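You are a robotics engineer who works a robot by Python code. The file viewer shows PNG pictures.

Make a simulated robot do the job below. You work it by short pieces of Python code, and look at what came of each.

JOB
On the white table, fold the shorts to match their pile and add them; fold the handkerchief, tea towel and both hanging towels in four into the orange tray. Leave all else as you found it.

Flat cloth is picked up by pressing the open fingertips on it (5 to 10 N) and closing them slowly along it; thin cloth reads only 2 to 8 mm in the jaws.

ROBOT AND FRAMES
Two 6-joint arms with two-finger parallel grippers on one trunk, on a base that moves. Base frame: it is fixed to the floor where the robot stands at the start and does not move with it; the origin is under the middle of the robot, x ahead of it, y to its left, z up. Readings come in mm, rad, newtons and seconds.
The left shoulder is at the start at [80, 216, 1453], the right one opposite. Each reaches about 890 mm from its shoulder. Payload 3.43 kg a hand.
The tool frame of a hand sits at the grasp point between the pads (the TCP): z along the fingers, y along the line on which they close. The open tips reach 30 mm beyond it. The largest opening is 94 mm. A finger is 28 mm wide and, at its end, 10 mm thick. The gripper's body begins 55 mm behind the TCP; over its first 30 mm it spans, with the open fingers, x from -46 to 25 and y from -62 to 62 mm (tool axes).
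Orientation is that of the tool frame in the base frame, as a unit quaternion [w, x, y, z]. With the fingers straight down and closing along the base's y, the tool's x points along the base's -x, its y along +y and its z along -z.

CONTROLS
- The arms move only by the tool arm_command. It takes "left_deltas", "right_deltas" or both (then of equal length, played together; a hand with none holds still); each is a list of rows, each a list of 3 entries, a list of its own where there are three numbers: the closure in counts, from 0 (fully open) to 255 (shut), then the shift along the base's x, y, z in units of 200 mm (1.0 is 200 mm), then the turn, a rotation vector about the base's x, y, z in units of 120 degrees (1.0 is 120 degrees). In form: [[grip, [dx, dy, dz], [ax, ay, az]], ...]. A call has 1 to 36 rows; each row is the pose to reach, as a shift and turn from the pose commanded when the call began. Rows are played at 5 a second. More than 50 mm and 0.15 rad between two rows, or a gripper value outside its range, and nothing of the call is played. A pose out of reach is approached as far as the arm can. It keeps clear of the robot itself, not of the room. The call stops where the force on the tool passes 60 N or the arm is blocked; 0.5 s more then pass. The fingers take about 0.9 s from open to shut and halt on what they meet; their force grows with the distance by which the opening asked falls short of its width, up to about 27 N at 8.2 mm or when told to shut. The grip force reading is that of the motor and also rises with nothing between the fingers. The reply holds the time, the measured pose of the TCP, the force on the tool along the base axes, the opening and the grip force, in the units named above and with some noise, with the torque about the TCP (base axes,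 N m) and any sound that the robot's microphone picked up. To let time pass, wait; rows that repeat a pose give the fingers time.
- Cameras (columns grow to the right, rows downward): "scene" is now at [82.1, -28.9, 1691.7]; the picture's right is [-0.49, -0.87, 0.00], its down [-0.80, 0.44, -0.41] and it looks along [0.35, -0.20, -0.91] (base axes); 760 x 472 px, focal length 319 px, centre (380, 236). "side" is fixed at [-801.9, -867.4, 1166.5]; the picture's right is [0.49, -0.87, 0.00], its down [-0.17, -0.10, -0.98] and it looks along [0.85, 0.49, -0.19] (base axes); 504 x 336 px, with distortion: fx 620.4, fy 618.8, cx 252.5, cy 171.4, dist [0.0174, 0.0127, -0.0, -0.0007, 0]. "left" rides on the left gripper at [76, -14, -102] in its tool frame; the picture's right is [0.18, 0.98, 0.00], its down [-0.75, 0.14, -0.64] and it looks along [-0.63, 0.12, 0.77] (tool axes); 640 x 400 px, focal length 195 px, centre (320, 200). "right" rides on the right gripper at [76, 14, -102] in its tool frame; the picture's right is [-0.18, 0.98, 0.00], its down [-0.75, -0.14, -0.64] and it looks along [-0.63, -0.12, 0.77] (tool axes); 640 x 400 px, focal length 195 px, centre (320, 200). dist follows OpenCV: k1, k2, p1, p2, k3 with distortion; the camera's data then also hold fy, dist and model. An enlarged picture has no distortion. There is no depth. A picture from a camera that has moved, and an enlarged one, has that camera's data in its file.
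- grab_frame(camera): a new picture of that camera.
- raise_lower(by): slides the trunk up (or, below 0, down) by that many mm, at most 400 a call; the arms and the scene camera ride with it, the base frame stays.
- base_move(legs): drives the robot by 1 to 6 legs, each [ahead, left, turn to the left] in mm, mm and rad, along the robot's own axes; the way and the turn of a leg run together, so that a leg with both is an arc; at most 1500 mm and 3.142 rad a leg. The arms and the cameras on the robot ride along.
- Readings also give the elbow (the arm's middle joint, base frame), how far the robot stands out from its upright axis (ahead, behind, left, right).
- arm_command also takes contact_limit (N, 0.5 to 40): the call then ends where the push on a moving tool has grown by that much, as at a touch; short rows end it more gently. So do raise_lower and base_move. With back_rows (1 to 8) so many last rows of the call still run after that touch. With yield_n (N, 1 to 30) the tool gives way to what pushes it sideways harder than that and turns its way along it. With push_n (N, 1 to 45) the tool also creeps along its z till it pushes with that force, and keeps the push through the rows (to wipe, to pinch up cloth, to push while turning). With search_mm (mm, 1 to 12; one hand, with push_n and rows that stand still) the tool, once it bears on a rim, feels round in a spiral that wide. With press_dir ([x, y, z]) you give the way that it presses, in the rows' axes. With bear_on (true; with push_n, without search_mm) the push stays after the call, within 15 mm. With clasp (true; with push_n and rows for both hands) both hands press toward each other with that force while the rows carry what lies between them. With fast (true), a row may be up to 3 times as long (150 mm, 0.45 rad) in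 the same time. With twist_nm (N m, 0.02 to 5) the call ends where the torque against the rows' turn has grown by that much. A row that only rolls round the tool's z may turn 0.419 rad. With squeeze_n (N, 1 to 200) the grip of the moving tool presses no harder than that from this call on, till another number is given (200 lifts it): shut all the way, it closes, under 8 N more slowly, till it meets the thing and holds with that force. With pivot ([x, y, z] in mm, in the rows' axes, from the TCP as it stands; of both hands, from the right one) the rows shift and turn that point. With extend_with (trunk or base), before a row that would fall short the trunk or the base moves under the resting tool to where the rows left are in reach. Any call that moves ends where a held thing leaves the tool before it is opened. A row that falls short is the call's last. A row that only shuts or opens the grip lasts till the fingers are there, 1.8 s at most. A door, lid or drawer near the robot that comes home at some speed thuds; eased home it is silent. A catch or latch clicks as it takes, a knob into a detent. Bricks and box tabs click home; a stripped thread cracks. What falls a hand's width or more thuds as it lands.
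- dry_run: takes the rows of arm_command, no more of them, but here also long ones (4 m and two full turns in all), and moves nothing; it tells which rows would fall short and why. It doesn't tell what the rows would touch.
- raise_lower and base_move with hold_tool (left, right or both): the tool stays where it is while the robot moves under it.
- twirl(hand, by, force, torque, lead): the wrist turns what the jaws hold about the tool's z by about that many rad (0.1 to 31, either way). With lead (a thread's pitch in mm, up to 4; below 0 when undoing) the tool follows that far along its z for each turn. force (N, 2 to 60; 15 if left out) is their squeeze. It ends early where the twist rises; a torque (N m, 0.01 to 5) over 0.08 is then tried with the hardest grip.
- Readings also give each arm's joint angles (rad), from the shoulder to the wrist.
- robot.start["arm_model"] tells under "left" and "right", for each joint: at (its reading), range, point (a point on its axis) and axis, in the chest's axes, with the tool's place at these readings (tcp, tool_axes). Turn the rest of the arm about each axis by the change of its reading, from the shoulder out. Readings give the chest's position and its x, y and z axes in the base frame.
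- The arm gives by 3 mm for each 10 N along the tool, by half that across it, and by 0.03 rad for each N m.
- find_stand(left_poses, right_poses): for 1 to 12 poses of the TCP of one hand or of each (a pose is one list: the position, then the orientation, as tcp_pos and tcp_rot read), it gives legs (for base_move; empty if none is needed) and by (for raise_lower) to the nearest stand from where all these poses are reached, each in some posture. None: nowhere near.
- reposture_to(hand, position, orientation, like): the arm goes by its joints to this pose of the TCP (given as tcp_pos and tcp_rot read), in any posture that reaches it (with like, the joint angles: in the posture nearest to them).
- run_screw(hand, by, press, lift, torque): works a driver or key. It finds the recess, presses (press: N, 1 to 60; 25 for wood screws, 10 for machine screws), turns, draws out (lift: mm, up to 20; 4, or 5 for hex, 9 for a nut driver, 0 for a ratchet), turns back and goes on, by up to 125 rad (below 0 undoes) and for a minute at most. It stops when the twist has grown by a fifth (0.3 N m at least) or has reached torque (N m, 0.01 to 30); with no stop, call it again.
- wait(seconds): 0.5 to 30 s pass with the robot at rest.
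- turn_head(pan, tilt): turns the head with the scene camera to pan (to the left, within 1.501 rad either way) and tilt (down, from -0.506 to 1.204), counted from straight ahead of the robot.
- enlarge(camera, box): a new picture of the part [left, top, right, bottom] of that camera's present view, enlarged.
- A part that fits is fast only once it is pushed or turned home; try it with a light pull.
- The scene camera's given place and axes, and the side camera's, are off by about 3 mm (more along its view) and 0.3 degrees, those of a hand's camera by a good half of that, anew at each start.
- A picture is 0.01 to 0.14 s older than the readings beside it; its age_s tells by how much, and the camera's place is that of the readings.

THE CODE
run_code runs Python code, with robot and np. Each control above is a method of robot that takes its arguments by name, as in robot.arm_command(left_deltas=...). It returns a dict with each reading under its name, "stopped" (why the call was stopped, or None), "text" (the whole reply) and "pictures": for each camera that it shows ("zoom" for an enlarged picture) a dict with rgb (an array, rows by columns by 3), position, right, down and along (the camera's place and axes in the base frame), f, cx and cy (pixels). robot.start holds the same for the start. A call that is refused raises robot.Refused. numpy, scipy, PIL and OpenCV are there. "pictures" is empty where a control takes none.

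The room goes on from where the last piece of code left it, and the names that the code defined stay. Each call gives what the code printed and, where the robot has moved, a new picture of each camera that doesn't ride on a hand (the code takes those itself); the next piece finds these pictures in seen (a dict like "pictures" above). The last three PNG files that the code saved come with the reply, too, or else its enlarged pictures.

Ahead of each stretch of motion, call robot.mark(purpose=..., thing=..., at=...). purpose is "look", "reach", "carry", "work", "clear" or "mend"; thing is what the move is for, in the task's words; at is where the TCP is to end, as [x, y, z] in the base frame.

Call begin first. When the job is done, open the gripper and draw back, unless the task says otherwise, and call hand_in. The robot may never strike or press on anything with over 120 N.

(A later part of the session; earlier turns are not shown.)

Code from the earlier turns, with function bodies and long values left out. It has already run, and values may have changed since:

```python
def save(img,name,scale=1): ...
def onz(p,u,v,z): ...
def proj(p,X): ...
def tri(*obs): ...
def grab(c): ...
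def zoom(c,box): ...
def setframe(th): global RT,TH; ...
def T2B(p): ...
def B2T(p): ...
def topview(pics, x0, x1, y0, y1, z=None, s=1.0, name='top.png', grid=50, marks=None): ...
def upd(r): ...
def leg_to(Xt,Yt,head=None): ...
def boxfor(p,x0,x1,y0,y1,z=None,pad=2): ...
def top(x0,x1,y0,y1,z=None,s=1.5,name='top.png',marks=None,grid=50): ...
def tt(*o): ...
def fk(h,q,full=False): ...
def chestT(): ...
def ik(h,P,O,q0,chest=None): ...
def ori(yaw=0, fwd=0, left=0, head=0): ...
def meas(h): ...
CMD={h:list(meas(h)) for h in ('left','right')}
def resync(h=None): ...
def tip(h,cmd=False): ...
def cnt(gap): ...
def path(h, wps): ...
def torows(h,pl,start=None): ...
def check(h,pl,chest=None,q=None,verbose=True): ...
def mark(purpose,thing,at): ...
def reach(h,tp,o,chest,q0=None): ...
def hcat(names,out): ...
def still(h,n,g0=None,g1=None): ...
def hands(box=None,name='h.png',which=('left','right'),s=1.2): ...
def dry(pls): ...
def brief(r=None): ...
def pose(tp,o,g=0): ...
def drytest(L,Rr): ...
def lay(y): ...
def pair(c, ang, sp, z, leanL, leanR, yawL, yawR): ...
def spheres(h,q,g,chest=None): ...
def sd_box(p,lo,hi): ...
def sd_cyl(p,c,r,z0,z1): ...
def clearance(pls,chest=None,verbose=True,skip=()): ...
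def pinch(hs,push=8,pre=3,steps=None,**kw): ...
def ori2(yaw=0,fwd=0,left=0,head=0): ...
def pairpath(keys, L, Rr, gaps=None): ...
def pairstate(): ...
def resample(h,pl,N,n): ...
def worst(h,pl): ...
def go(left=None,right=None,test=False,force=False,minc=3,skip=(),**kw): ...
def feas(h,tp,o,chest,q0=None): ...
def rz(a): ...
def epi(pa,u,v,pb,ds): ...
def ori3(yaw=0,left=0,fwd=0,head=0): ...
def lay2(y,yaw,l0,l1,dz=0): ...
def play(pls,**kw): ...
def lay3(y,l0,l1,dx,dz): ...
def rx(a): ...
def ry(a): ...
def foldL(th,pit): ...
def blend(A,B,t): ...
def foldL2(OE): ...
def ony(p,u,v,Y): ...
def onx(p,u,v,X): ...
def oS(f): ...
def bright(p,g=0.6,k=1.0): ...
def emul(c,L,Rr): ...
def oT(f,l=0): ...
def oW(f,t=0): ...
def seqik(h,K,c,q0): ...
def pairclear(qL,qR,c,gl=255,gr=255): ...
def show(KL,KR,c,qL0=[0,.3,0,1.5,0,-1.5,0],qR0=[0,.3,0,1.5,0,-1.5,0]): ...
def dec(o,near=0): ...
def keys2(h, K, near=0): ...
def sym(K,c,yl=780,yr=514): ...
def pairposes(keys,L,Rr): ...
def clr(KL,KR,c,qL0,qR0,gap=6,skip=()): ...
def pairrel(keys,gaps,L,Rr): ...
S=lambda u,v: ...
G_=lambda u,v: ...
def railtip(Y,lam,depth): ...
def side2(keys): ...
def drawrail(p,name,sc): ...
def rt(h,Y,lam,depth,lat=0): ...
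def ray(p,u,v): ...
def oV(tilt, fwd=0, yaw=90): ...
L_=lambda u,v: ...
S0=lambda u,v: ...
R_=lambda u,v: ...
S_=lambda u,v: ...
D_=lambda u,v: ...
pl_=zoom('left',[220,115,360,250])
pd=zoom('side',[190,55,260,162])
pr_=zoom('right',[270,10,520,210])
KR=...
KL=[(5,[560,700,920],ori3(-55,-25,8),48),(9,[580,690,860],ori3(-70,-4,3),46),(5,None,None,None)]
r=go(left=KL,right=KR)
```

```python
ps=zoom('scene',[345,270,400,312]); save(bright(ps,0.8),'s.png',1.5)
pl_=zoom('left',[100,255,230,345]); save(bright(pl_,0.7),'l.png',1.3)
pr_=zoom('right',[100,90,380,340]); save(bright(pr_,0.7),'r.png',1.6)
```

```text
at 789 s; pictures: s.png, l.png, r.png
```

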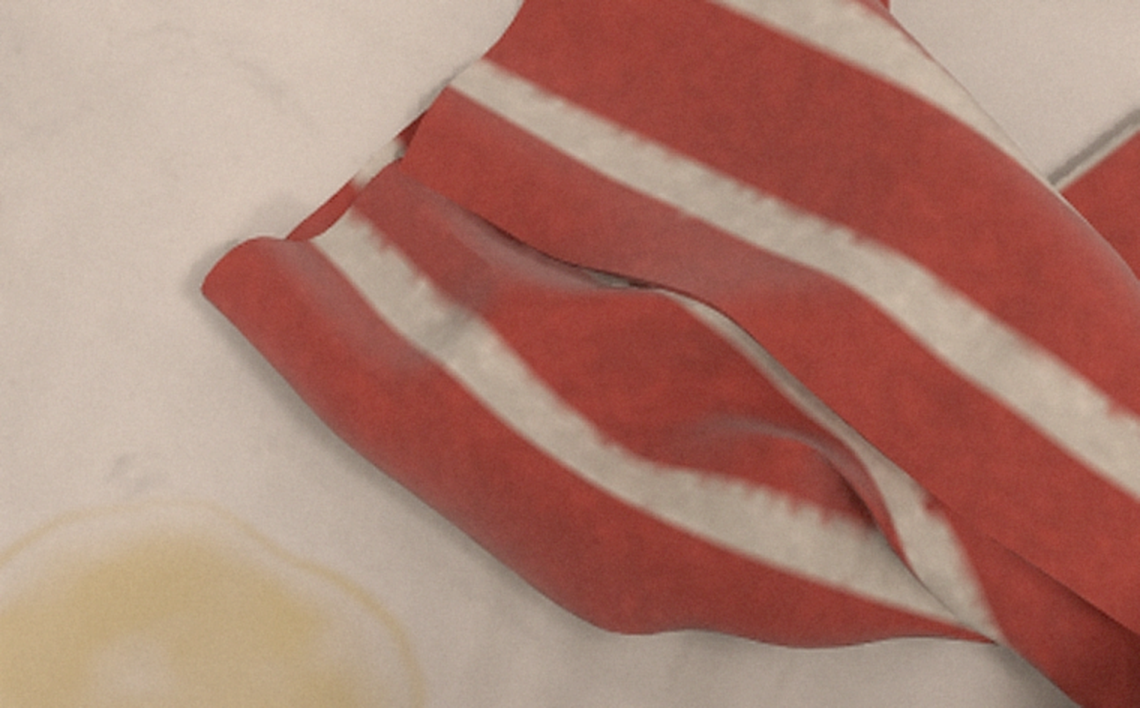

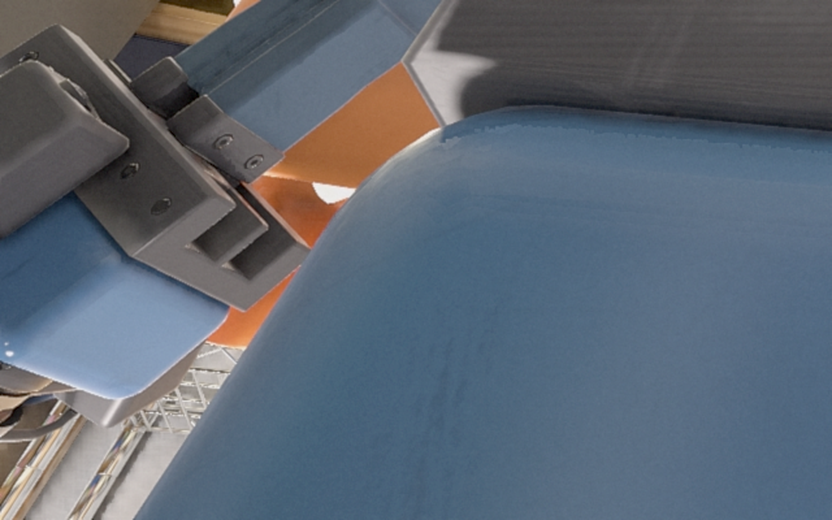

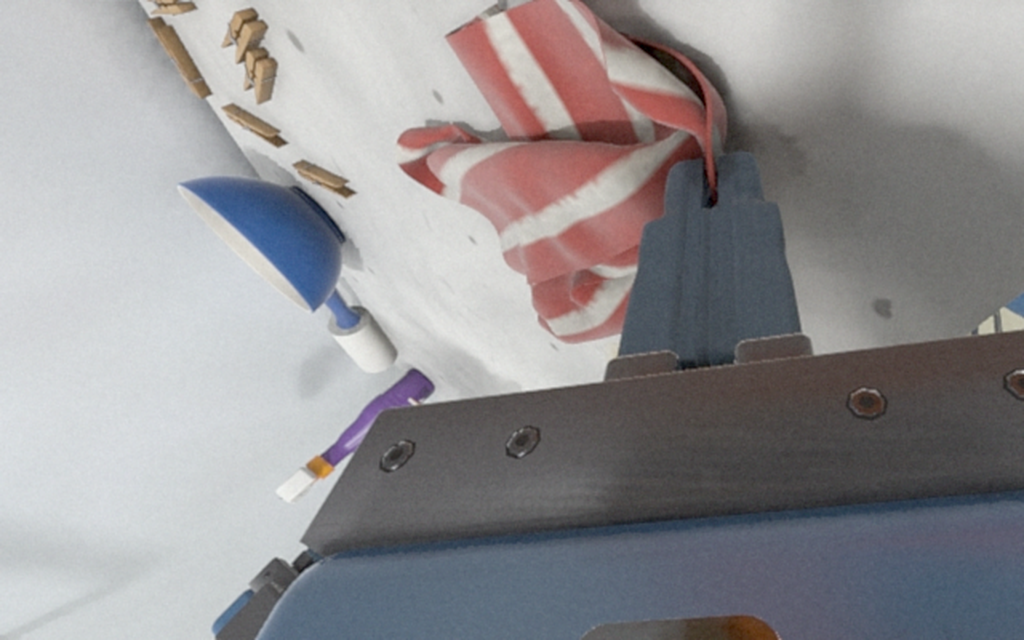

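```python
mark('mend','red hanging towel',[568,470,773])
b=tip('right'); oR=CMD['right'][1]
KR=[(3,b+[-4,-2,-6],ori2(90,28,0,28),22),(3,b+[-22,-12,0],ori2(90,18,0,28),26),(4,[455,290,815],ori2(90,6,0,24),40)]
KL=[(10,[575,490,815],ori2(-90,0,0,-25),46)]
r=go(left=KL,right=KR)
if r:
    o=hands([170,20,470,260],'h.png')
    zz=top(400,680,240,560,z=748,s=2.8,name='top.png')
```

```text
left rows 10 step 21 mm 0.079 rad, joint step 0.06 bad [] q end [-0.38, 0.19, 0.0, 1.48, -0.0, -1.66, -1.62]
right rows 10 step 22 mm 0.058 rad, joint step 0.13 bad [] q end [-0.25, -0.27, 0.0, 1.96, 0.02, -1.58, -1.74]
clearance (mm,row,part) {'arms': (121, 9, 3, 3)}
t 791.9 stopped None | base [103.83 429.28] dh -0.001 chest z 1407.2
   left tip [575.06 489.99 814.8 ] F [-0.17  0.14 -0.7 ] gap 47.5 gf 0.1 q [-0.38, 0.18, 0.0, 1.48, -0.0, -1.66, -1.62]
   right tip [455.04 289.58 814.75] F [-0.04  0.85 -1.1 ] gap 40.1 gf 0.1 q [-0.25, -0.27, 0.0, 1.96, 0.02, -1.59, -1.74]
at 792 s; pictures: scene, side, h.png, top.png
```

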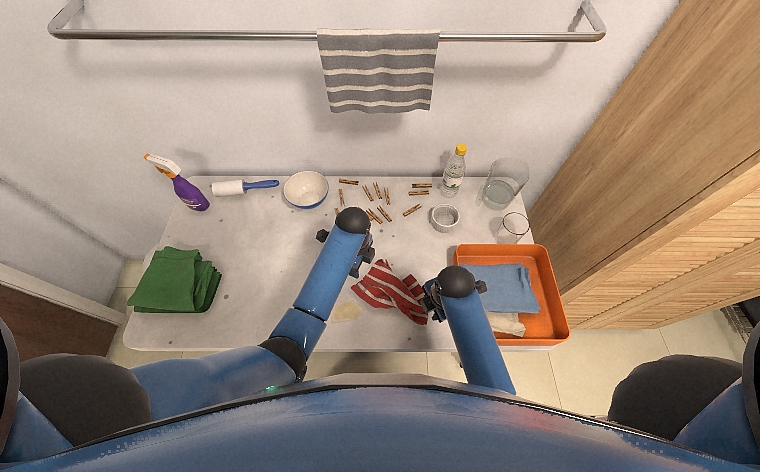

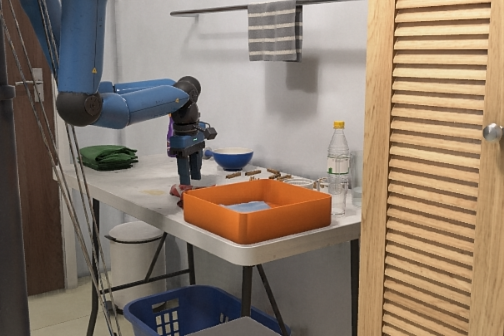

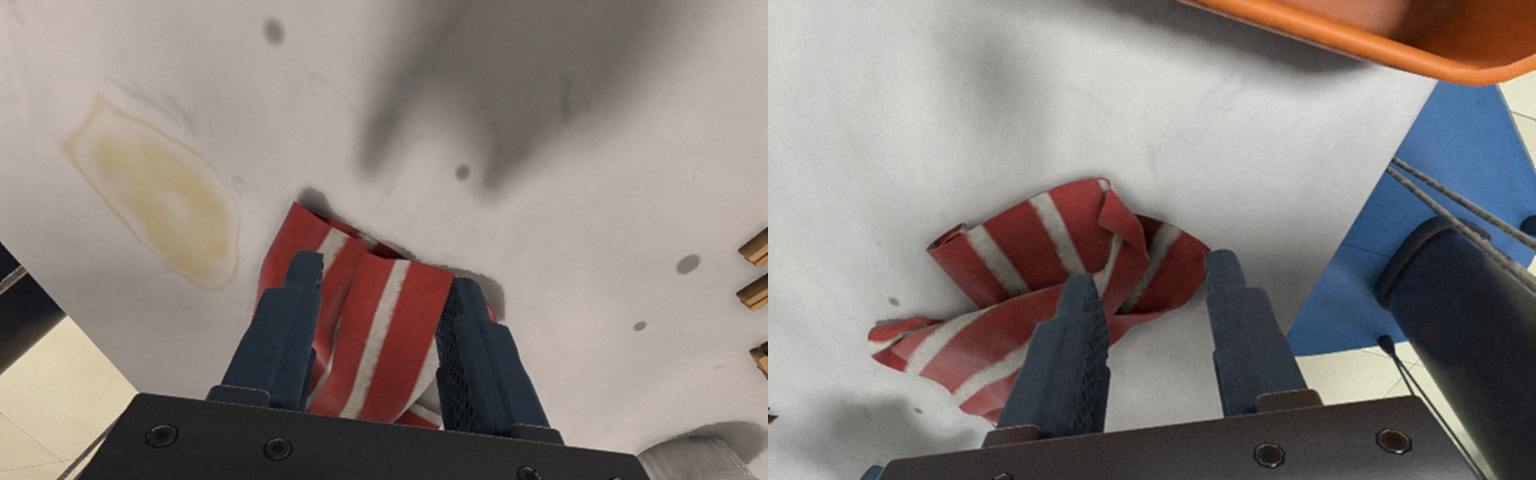

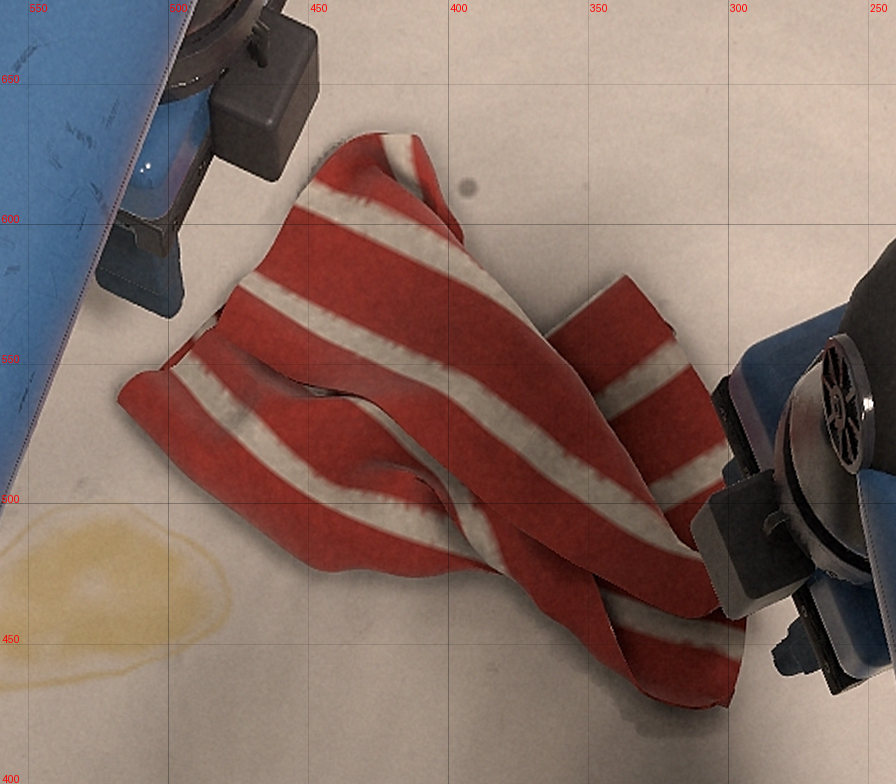

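```python
zz=top(370,720,220,600,s=2.2,name='top.png')
H=hands(name='h.png',s=1.3)
p=grab('scene'); save(p,'scene.png',1.6)
print(tip('left'),tip('right'))
```

```text
[575.06 489.99 814.8 ] [455.04 289.58 814.75]
at 792 s; pictures: top.png, h.png, scene.png
```

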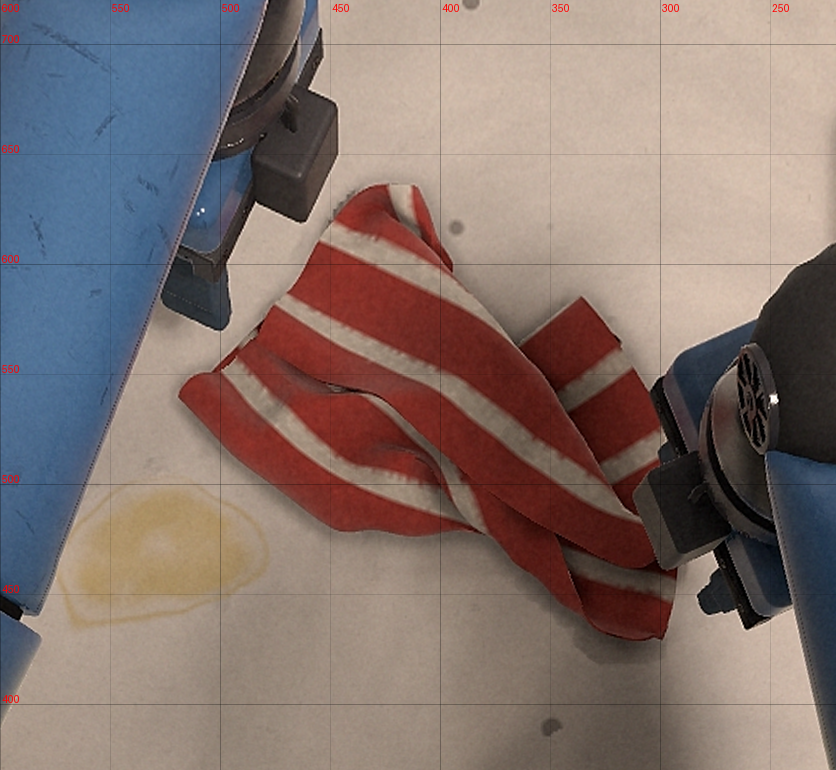

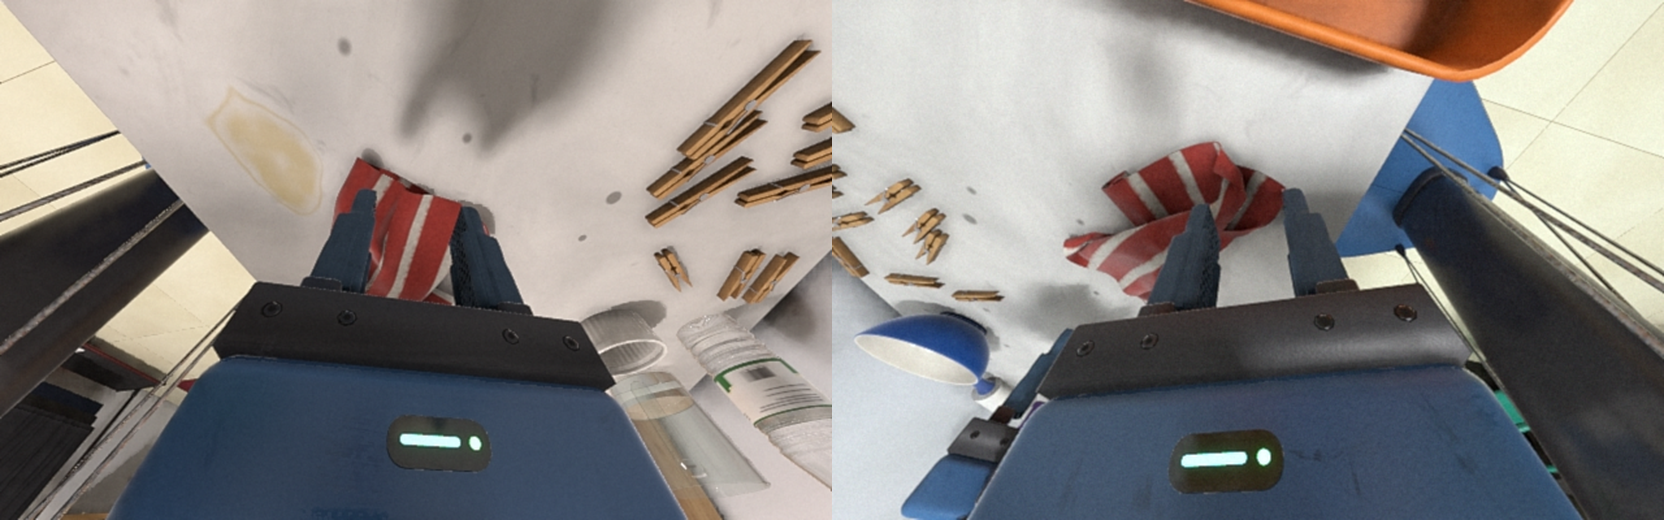

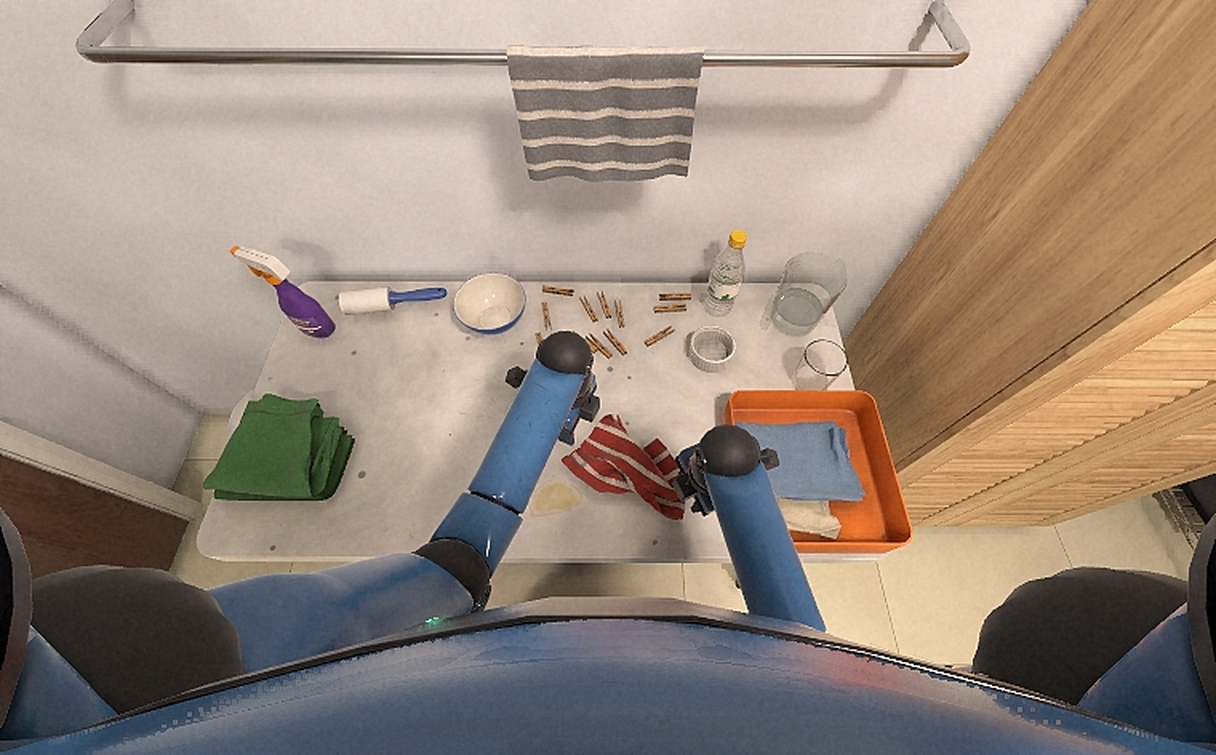

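```python
zl=zoom('left',[235,100,405,250]); save(zl,'zl.png',1.5)
zr=zoom('right',[160,85,380,240]); save(zr,'zr.png',1.5)
p=grab('scene'); zs=zoom('scene',boxfor(p,410,650,270,540,None)); save(zs,'zs.png',1.6)
print(zl['rgb'].shape,zr['rgb'].shape,zs['rgb'].shape)
```

```text
(400, 640, 3) (400, 640, 3) (472, 760, 3)
at 792 s; pictures: zl.png, zr.png, zs.png
```

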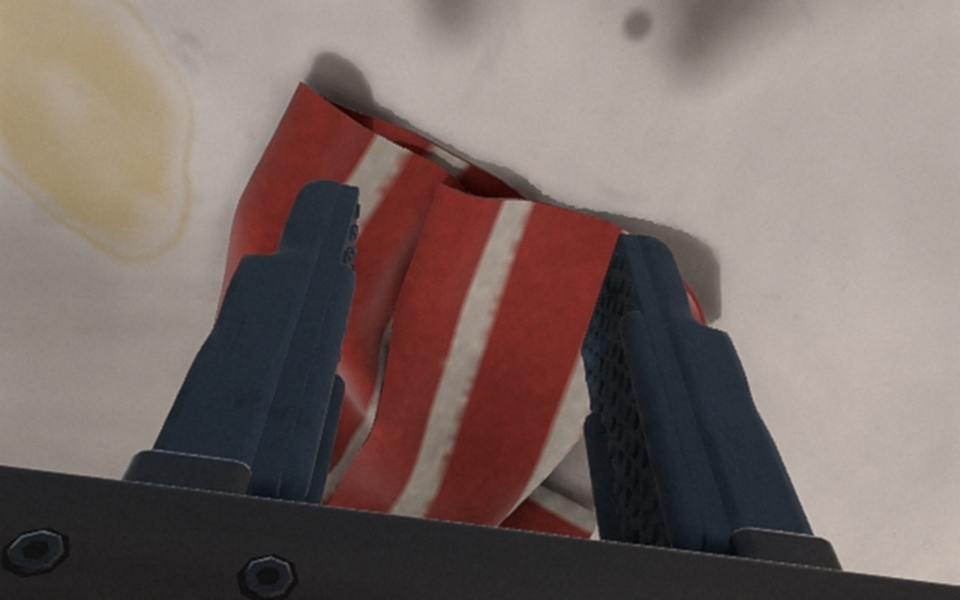

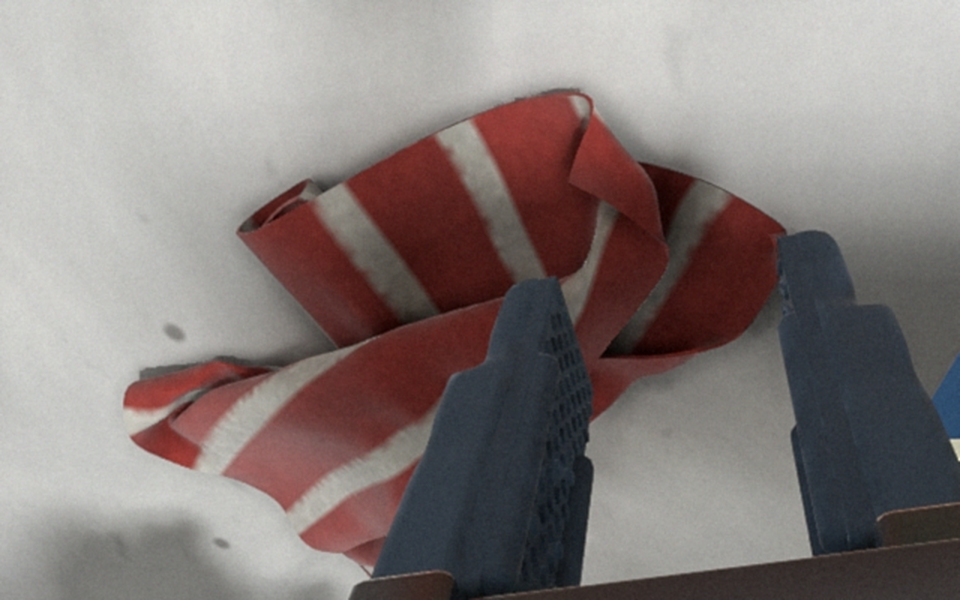

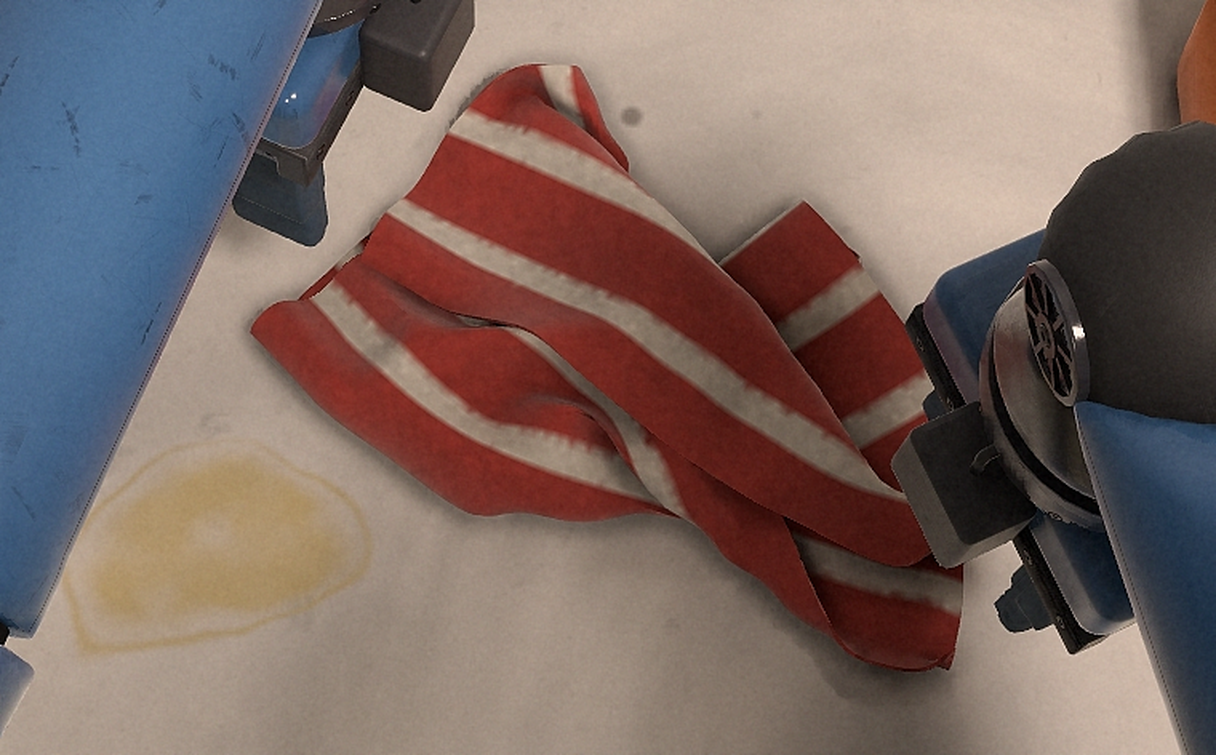

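```python
def P_(p,u,v,s,z): return B2T(onz(p,u/s,v/s,z)).round(0)
for nm,(u,v) in dict(tabcorner=(570,183),apex=(592,110),apexback=(585,92),hembend=(665,250),tabroot=(655,185),hem2=(630,310),C=(785,235),Cside=(640,163),A=(238,233),s1=(465,122),ridge=(585,265)).items():
    print(nm,[P_(zr,u,v,1.5,z)[:2] for z in (745,755,765,775)])
print()
for nm,(u,v) in dict(BL=(443,184),LC=(302,83),s1=(516,200),s2=(625,232),hem=(393,330)).items():
    print(nm,[P_(zl,u,v,1.5,z)[:2] for z in (745,755,765,775)])
print(tt((zl,443/1.5,184/1.5),(zs,361/1.6,252/1.6)))
print(tt((zl,302/1.5,83/1.5),(zs,250/1.6,326/1.6)))
print(tt((zl,516/1.5,200/1.5),(zs,396/1.6,204/1.6)))
print('C',tt((zr,785/1.5,235/1.5),(zs,951/1.6,669/1.6)))
print('A',tt((zr,238/1.5,233/1.5),(zs,804/1.6,201/1.6)))
print('hem',tt((zr,641/1.5,300/1.5),(zs,900/1.6,566/1.6)))
```

```text
tabcorner [array([490., 301.]), array([488., 296.]), array([487., 292.]), array([486., 287.])]
apex [array([487., 280.]), array([486., 276.]), array([484., 273.]), array([483., 269.])]
apexback [array([489., 276.]), array([488., 273.]), array([487., 269.]), array([485., 266.])]
hembend [array([460., 313.]), array([460., 308.]), array([460., 303.]), array([460., 297.])]
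tabroot [array([467., 295.]), array([467., 291.]), array([466., 286.]), array([466., 282.])]
hem2 [array([466., 335.]), array([466., 329.]), array([466., 323.]), array([465., 317.])]
C [array([428., 299.]), array([430., 294.]), array([432., 290.]), array([433., 286.])]
Cside [array([472., 290.]), array([472., 286.]), array([471., 282.]), array([471., 278.])]
A [array([586., 343.]), array([580., 337.]), array([574., 330.]), array([568., 323.])]
s1 [array([520., 292.]), array([517., 288.]), array([514., 284.]), array([511., 280.])]
ridge [array([482., 324.]), array([481., 318.]), array([480., 313.]), array([479., 307.])]

BL [array([562., 480.]), array([563., 484.]), array([565., 488.]), array([566., 493.])]
LC [array([535., 515.]), array([538., 517.]), array([541., 520.]), array([544., 522.])]
s1 [array([580., 470.]), array([581., 475.]), array([581., 480.]), array([582., 485.])]
s2 [array([608., 453.]), array([607., 459.]), array([607., 464.]), array([606., 470.])]
hem [array([533., 437.]), array([536., 444.]), array([539., 450.]), array([542., 456.])]
(array([562.78, 482.82, 751.97]), [0.1, 0.1])
(array([537.06, 517.33, 753.73]), [0.6, 0.6])
(array([580.52, 472.02, 749.25]), [0.4, 0.4])
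C (array([428.4 , 299.02, 744.71]), [0.1, 0.1])
A (array([579.79, 337.01, 754.64]), [0.6, 0.6])
hem (array([459.02, 316.6 , 765.03]), [4.6, 4.6])
at 792 s; pictures: none, as the robot has not moved
```

```python
mark('mend','red towel: take the two corners of its top hem',[586,450,748])
r=go(left=[(4,[586,450,782],ori2(-90,0,0,-30),46)],right=[(4,[478,287,788],ori2(90,0,0,38),40)])
zl2=zoom('left',[235,100,405,250]); save(zl2,'zl.png',1.5)
zr2=zoom('right',[220,100,420,250]); save(zr2,'zr.png',1.5)
```

```text
left rows 4 step 13 mm 0.022 rad, joint step 0.06 bad [] q end [-0.46, 0.27, 0.0, 1.25, -0.0, -1.53, -1.64]
right rows 4 step 9 mm 0.066 rad, joint step 0.07 bad [] q end [-0.23, -0.14, 0.0, 1.77, 0.0, -1.62, -2.0]
clearance (mm,row,part) {'arms': (77, 3, 3, 3)}
t 793.2 stopped None | base [103.83 429.28] dh -0.001 chest z 1407.2
   left tip [585.59 450.31 782.  ] F [ 0.89 -0.81 -0.9 ] gap 47.5 gf 0.1 q [-0.45, 0.27, 0.0, 1.26, 0.0, -1.53, -1.64]
   right tip [478.34 287.71 788.  ] F [ 0.89 -0.05  0.5 ] gap 40.1 gf 0.0 q [-0.24, -0.14, 0.0, 1.76, 0.0, -1.62, -2.0]
at 793 s; pictures: scene, side, zl.png, zr.png
```

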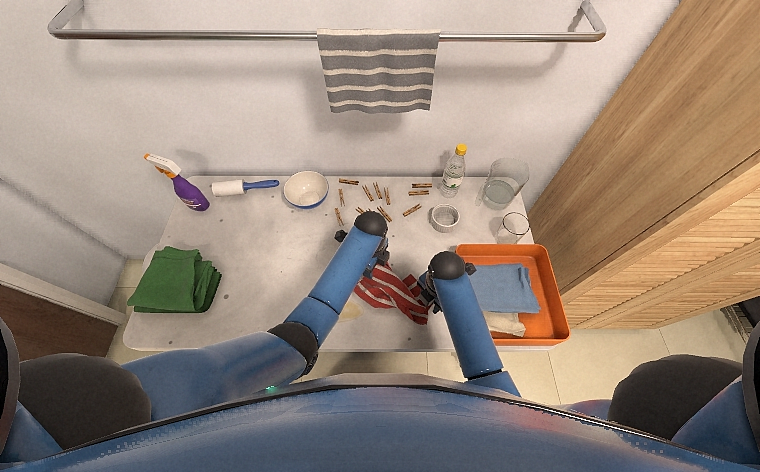

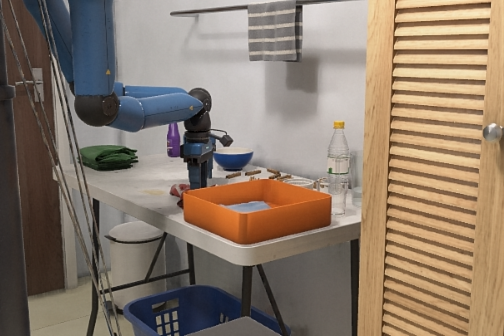

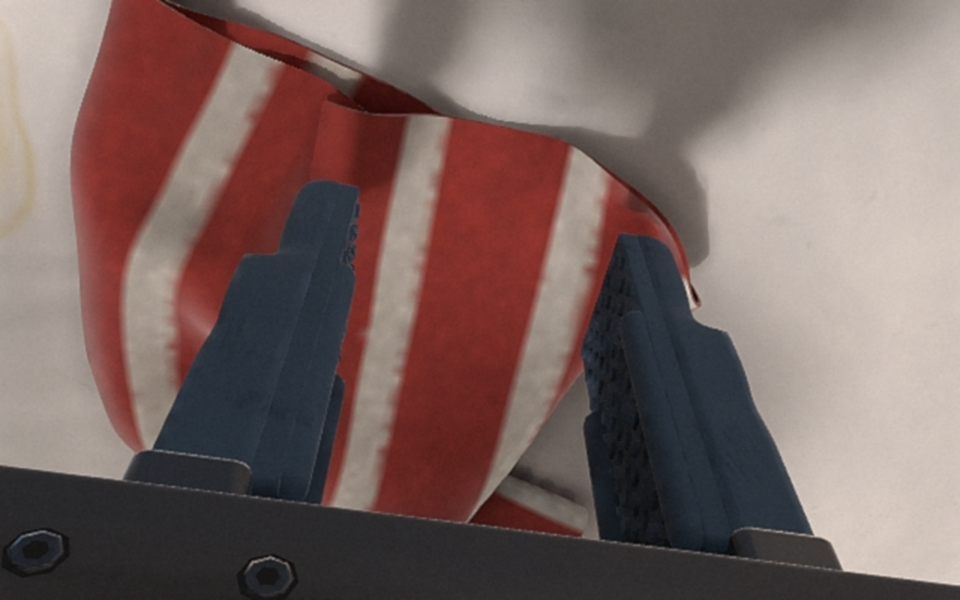

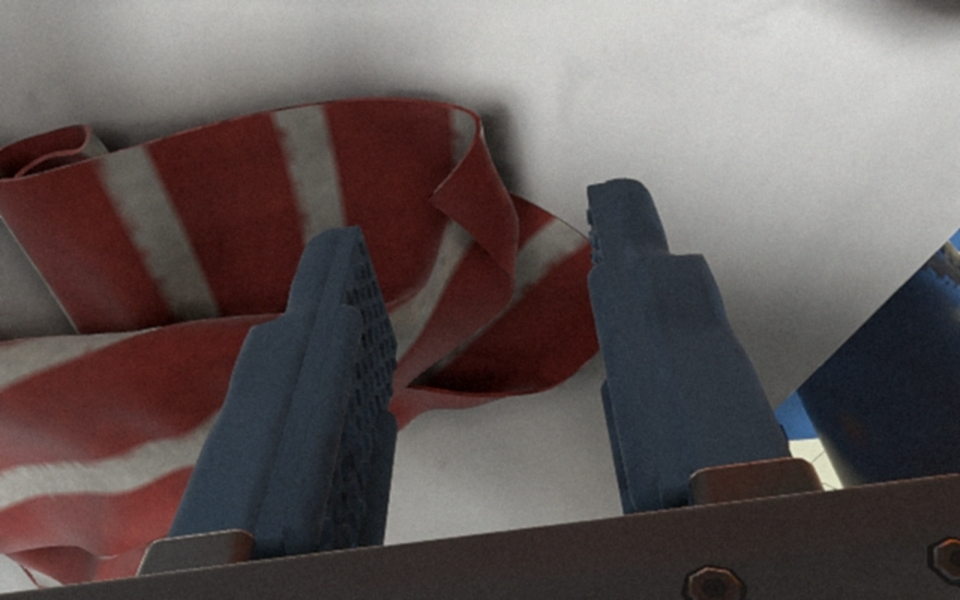

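```python
for nm,a,b in [('tab',(570,181),(431,201)),('apex',(594,110),(481,132)),('hembend',(667,252),(513,283)),('stripe1',(570,96),(450,108)),('stripe2',(470,119),(323,103)),('Cside',(640,163),(512,194)),('A',(238,233),(0,182))]:
    print(nm,tt((zr,a[0]/1.5,a[1]/1.5),(zr2,b[0]/1.5,b[1]/1.5)))
for nm,a,b in [('BL',(443,184),(326,99)),('s1a',(503,199),(407,115)),('s1b',(531,201),(449,118))]:
    print(nm,tt((zl,a[0]/1.5,a[1]/1.5),(zl2,b[0]/1.5,b[1]/1.5)))
topview([zr2],430,540,250,350,z=758,s=6,name='t1.png',grid=10)
topview([zl2],520,640,410,520,z=750,s=6,name='t2.png',grid=10)
```

```text
tab (array([488.09, 294.38, 757.77]), [0.1, 0.1])
apex (array([485.07, 275.92, 756.07]), [0.0, 0.0])
hembend (array([459.41, 308.62, 752.08]), [0.8, 0.8])
stripe1 (array([492.33, 276.55, 749.43]), [0.0, 0.0])
stripe2 (array([517.33, 289.15, 748.06]), [0.2, 0.2])
Cside (array([471.68, 286.4 , 753.65]), [0.1, 0.1])
A (array([569.68, 325.18, 771.52]), [0.5, 0.5])
BL (array([562.69, 482.56, 751.04]), [0.1, 0.1])
s1a (array([576.86, 473.52, 749.31]), [0.0, 0.0])
s1b (array([583.71, 467.41, 741.69]), [0.0, 0.0])
at 793 s; pictures: t1.png, t2.png
```

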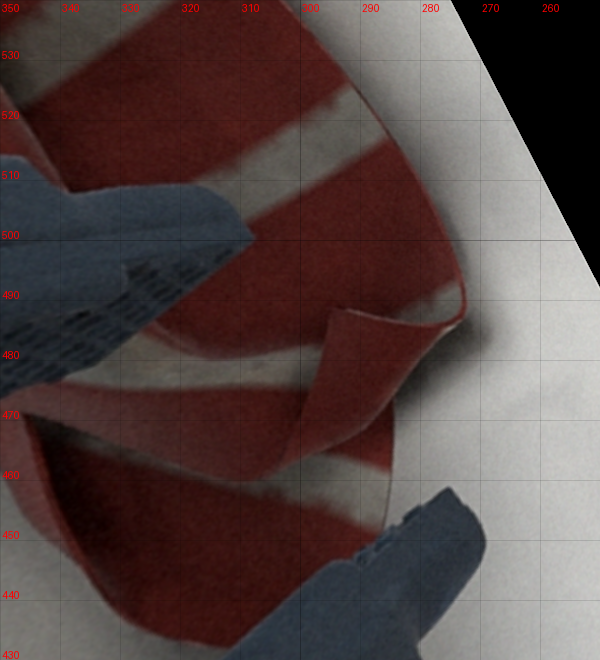

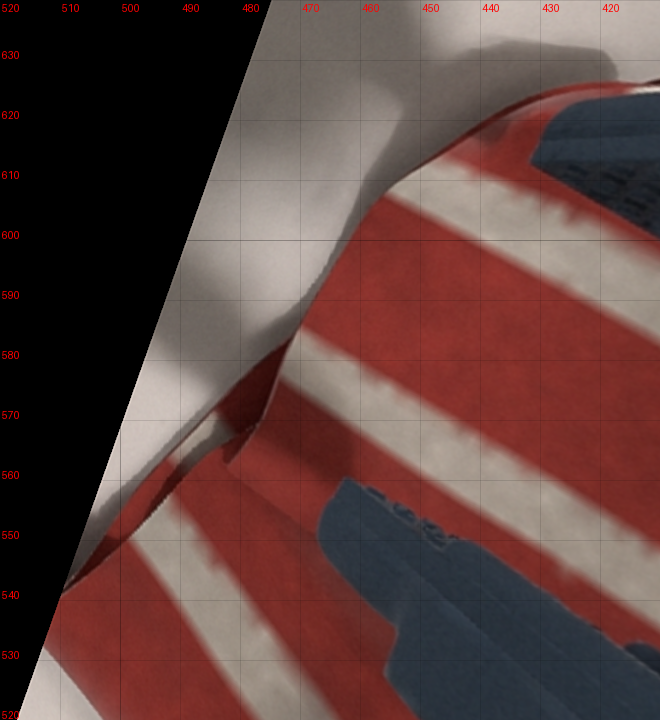

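```python
mark('mend','red towel: pinch the two corners of its top hem',[481,288,747])
oR=ori2(90,-4,0,38)
r=go(left=[(4,[586,450,747],ori2(-90,0,0,-30),46),(6,[586,450,747],ori2(-90,0,0,-30),46)],
     right=[(4,[481,289,747.5],oR,40),(4,[479,287.5,747],oR,12),(2,[479,287.5,747],oR,0)])
r=pinch(['left'],push=8,pre=3,steps=[36,26,16],press_dir=[0,0,-1])
zl3=zoom('left',[235,100,405,250]); save(zl3,'zl.png',1.5)
zr3=zoom('right',[220,100,420,250]); save(zr3,'zr.png',1.5)
```

```text
left rows 10 step 12 mm 0.001 rad, joint step 0.06 bad [] q end [-0.46, 0.3, 0.0, 1.1, -0.0, -1.4, -1.64]
right rows 10 step 15 mm 0.018 rad, joint step 0.06 bad [] q end [-0.26, -0.09, 0.0, 1.58, -0.03, -1.56, -1.98]
clearance (mm,row,part) {'arms': (67, 3, 3, 3)}
t 797.0 stopped None | base [103.83 429.28] dh -0.001 chest z 1407.2
   left tip [586.17 449.55 747.1 ] F [-0.84  0.18 -1.2 ] gap 45.4 gf 0.0 q [-0.46, 0.3, 0.0, 1.1, -0.0, -1.4, -1.64]
   right tip [478.74 286.91 746.68] F [-1.14  1.14 -1.3 ] gap 2.4 gf 26.7 q [-0.26, -0.09, 0.0, 1.58, -0.03, -1.56, -1.98]
t 799.8 stopped None | base [103.83 429.28] dh -0.001 chest z 1407.2
   left tip [586.5  449.17 743.1 ] F [-1.35 -0.14  6.2 ] gap 9.1 gf 27.2 q [-0.46, 0.3, 0.0, 1.08, -0.0, -1.39, -1.64]
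   right tip [478.17 286.85 746.97] F [-1.25  0.88 -1.  ] gap 2.4 gf 26.9 q [-0.26, -0.08, 0.0, 1.58, -0.03, -1.56, -1.98]
at 800 s; pictures: scene, side, zl.png, zr.png
```

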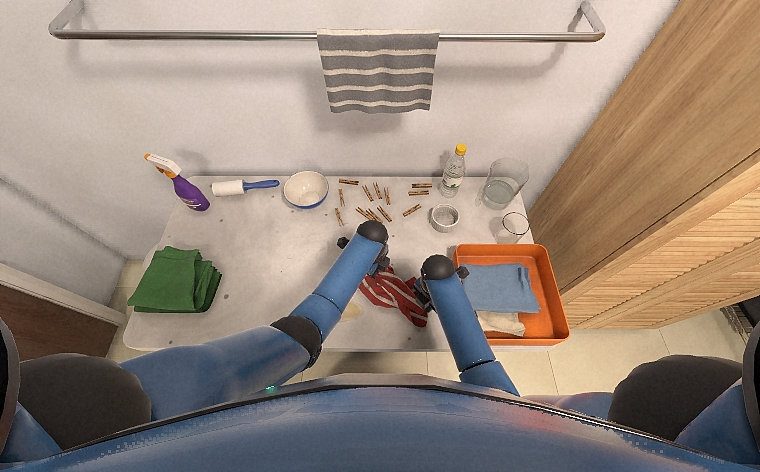

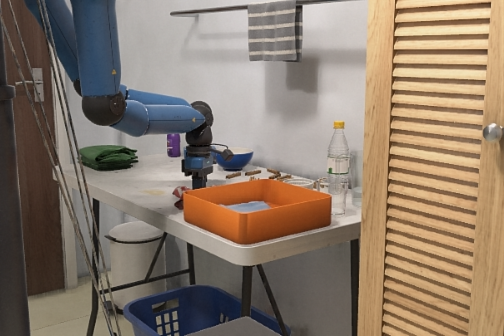

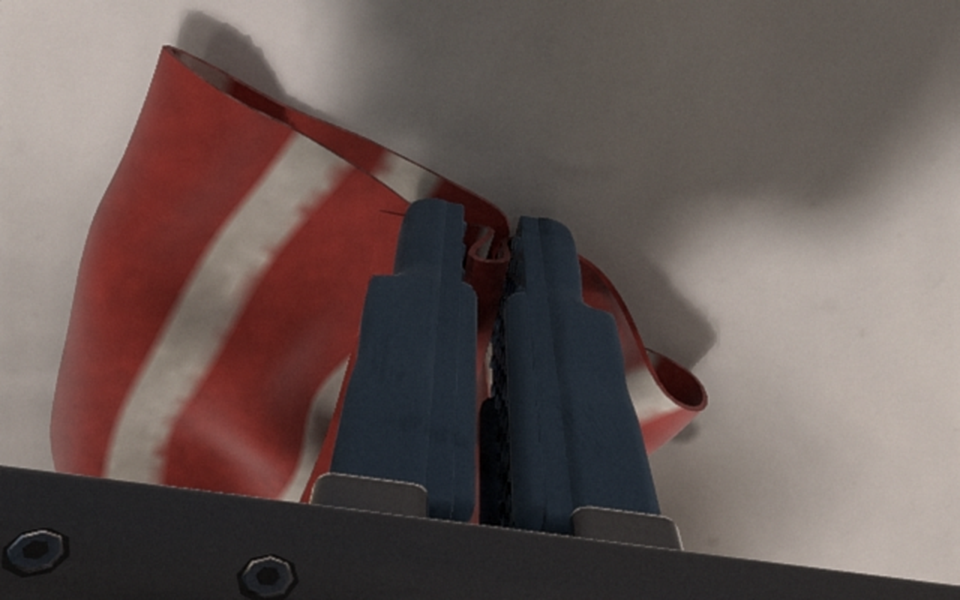

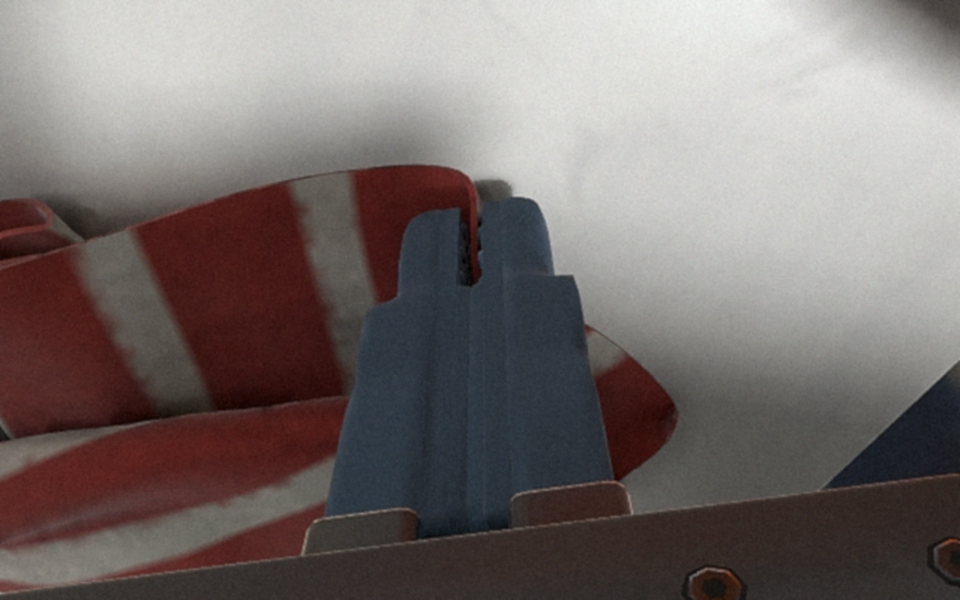

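```python
mark('mend','red towel: lift it by the top hem',[570,470,830])
r=go(left=[(3,[584,451,770],ori2(-90,0,0,-28),None),(4,[572,462,835],ori2(-90,4,0,-20),None)],
     right=[(3,[481,287,778],ori2(90,-2,0,32),None),(4,[492,280,850],ori2(90,4,0,16),None)])
H=hands([160,70,480,270],name='h.png',s=1.3)
zz=top(370,720,220,600,s=2.0,name='top.png')
```

```text
left rows 7 step 20 mm 0.039 rad, joint step 0.09 bad [] q end [-0.45, 0.17, 0.0, 1.56, -0.01, -1.66, -1.47]
right rows 7 step 22 mm 0.075 rad, joint step 0.07 bad [] q end [-0.2, -0.15, 0.0, 1.96, 0.01, -1.75, -1.65]
clearance (mm,row,part) {'arms': (70, 0, 3, 3)}
t 801.8 stopped None | base [103.83 429.28] dh -0.001 chest z 1407.2
   left tip [571.75 462.61 831.36] F [ 1.19 -0.25 -3.  ] gap 8.9 gf 26.9 q [-0.44, 0.16, 0.0, 1.56, -0.01, -1.65, -1.47]
   right tip [491.84 279.66 850.19] F [-1.97 -1.5  -2.5 ] gap 2.4 gf 26.9 q [-0.2, -0.15, 0.0, 1.97, 0.0, -1.74, -1.65]
at 802 s; pictures: scene, side, h.png, top.png
```

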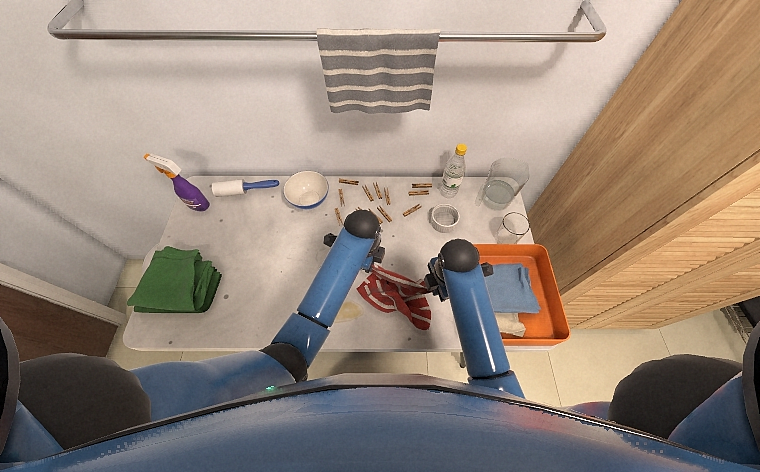

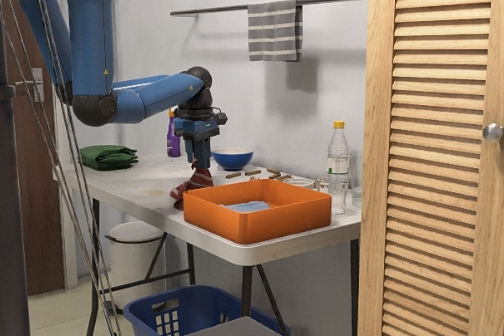

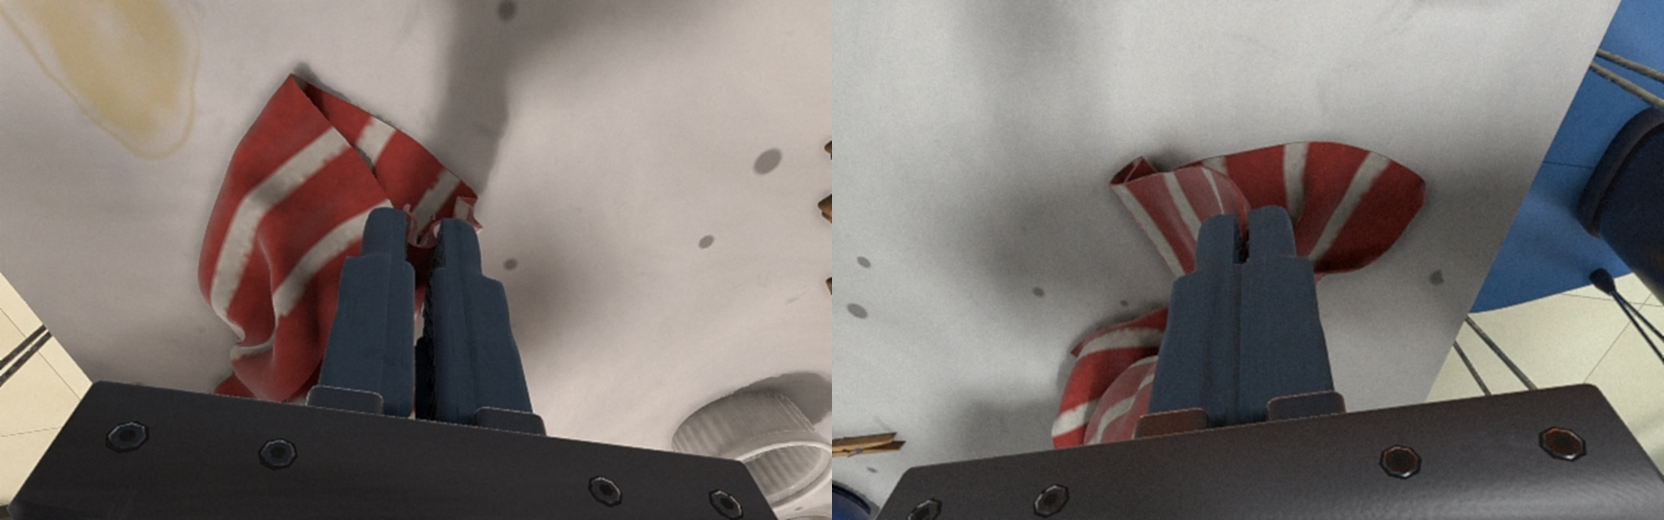

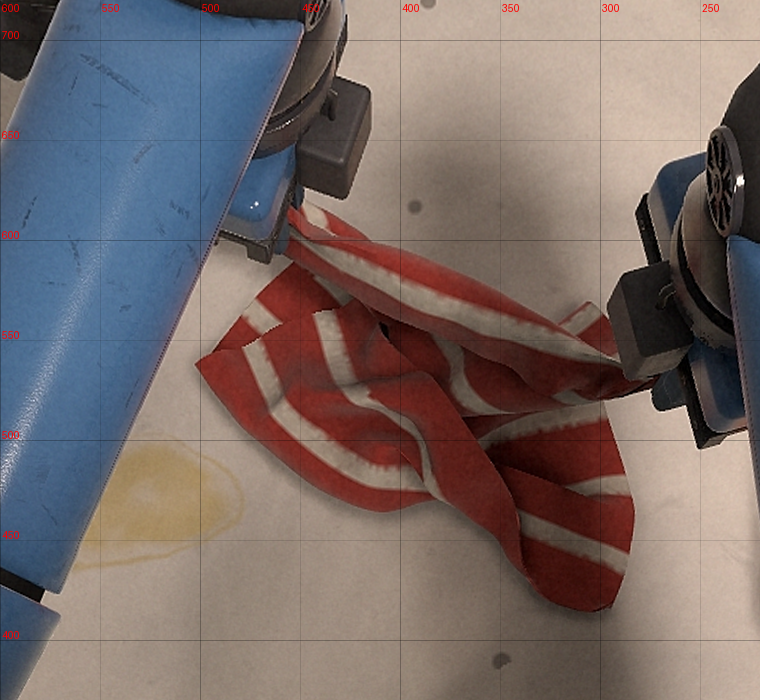

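```python
mark('mend','red towel: let it hang out by the top hem',[530,545,1115])
r=go(left=[(4,[556,490,930],ori2(-90,16,0,-8),None),(6,[535,530,1075],ori2(-90,40,0,0),None),(3,[530,540,1115],ori2(-90,46,0,0),None)],
     right=[(4,[508,292,948],ori2(90,16,0,6),None),(6,[527,326,1095],ori2(90,40,0,0),None),(3,[530,334,1135],ori2(90,46,0,0),None)])
H=hands(None,name='h.png',s=1.3)
p=grab('scene'); zs=zoom('scene',[290,180,490,340]); save(zs,'zs.png',1.4)
sd=zoom('side',[110,30,290,220]); save(sd,'sd.png',1.6)
```

```text
left rows 13 step 27 mm 0.074 rad, joint step 0.13 bad [(10, 4, np.float64(0.04)), (11, 8, np.float64(0.1)), (12, 11, np.float64(0.15))] q end [-0.64, -0.04, 0.0, 2.55, -0.58, -1.88, -1.23]
right rows 13 step 27 mm 0.072 rad, joint step 0.12 bad [(9, 7, np.float64(0.08)), (10, 9, np.float64(0.12)), (11, 10, np.float64(0.15)), (12, 12, np.float64(0.17))] q end [-0.67, 0.05, 0.0, 2.55, -0.64, -1.99, -1.28]
clearance (mm,row,part) {'arms': (46, 12, 2, 2)}
DRY: left hand would fall short: row 11, 12, 13 (row 11: joint 3 at its end (1 is at the shoulder); short by 6.0 mm and 0.017 rad; the last pose is in reach with the trunk moved by 50.0 mm; with extend_with the robot looks for a place from which the rows are in reach)
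right hand would fall short: row 10, 11, 12, 13 (row 10: joint 3 at its end (1 is at the shoulder); short by 17.0 mm and 0.07 rad; the last pose is in reach with the trunk moved by 100.0 mm; with extend_with the robot looks for a place from which the rows are in reach)
NOT MOVED
at 802 s; pictures: scene, side, h.png, zs.png, sd.png
```

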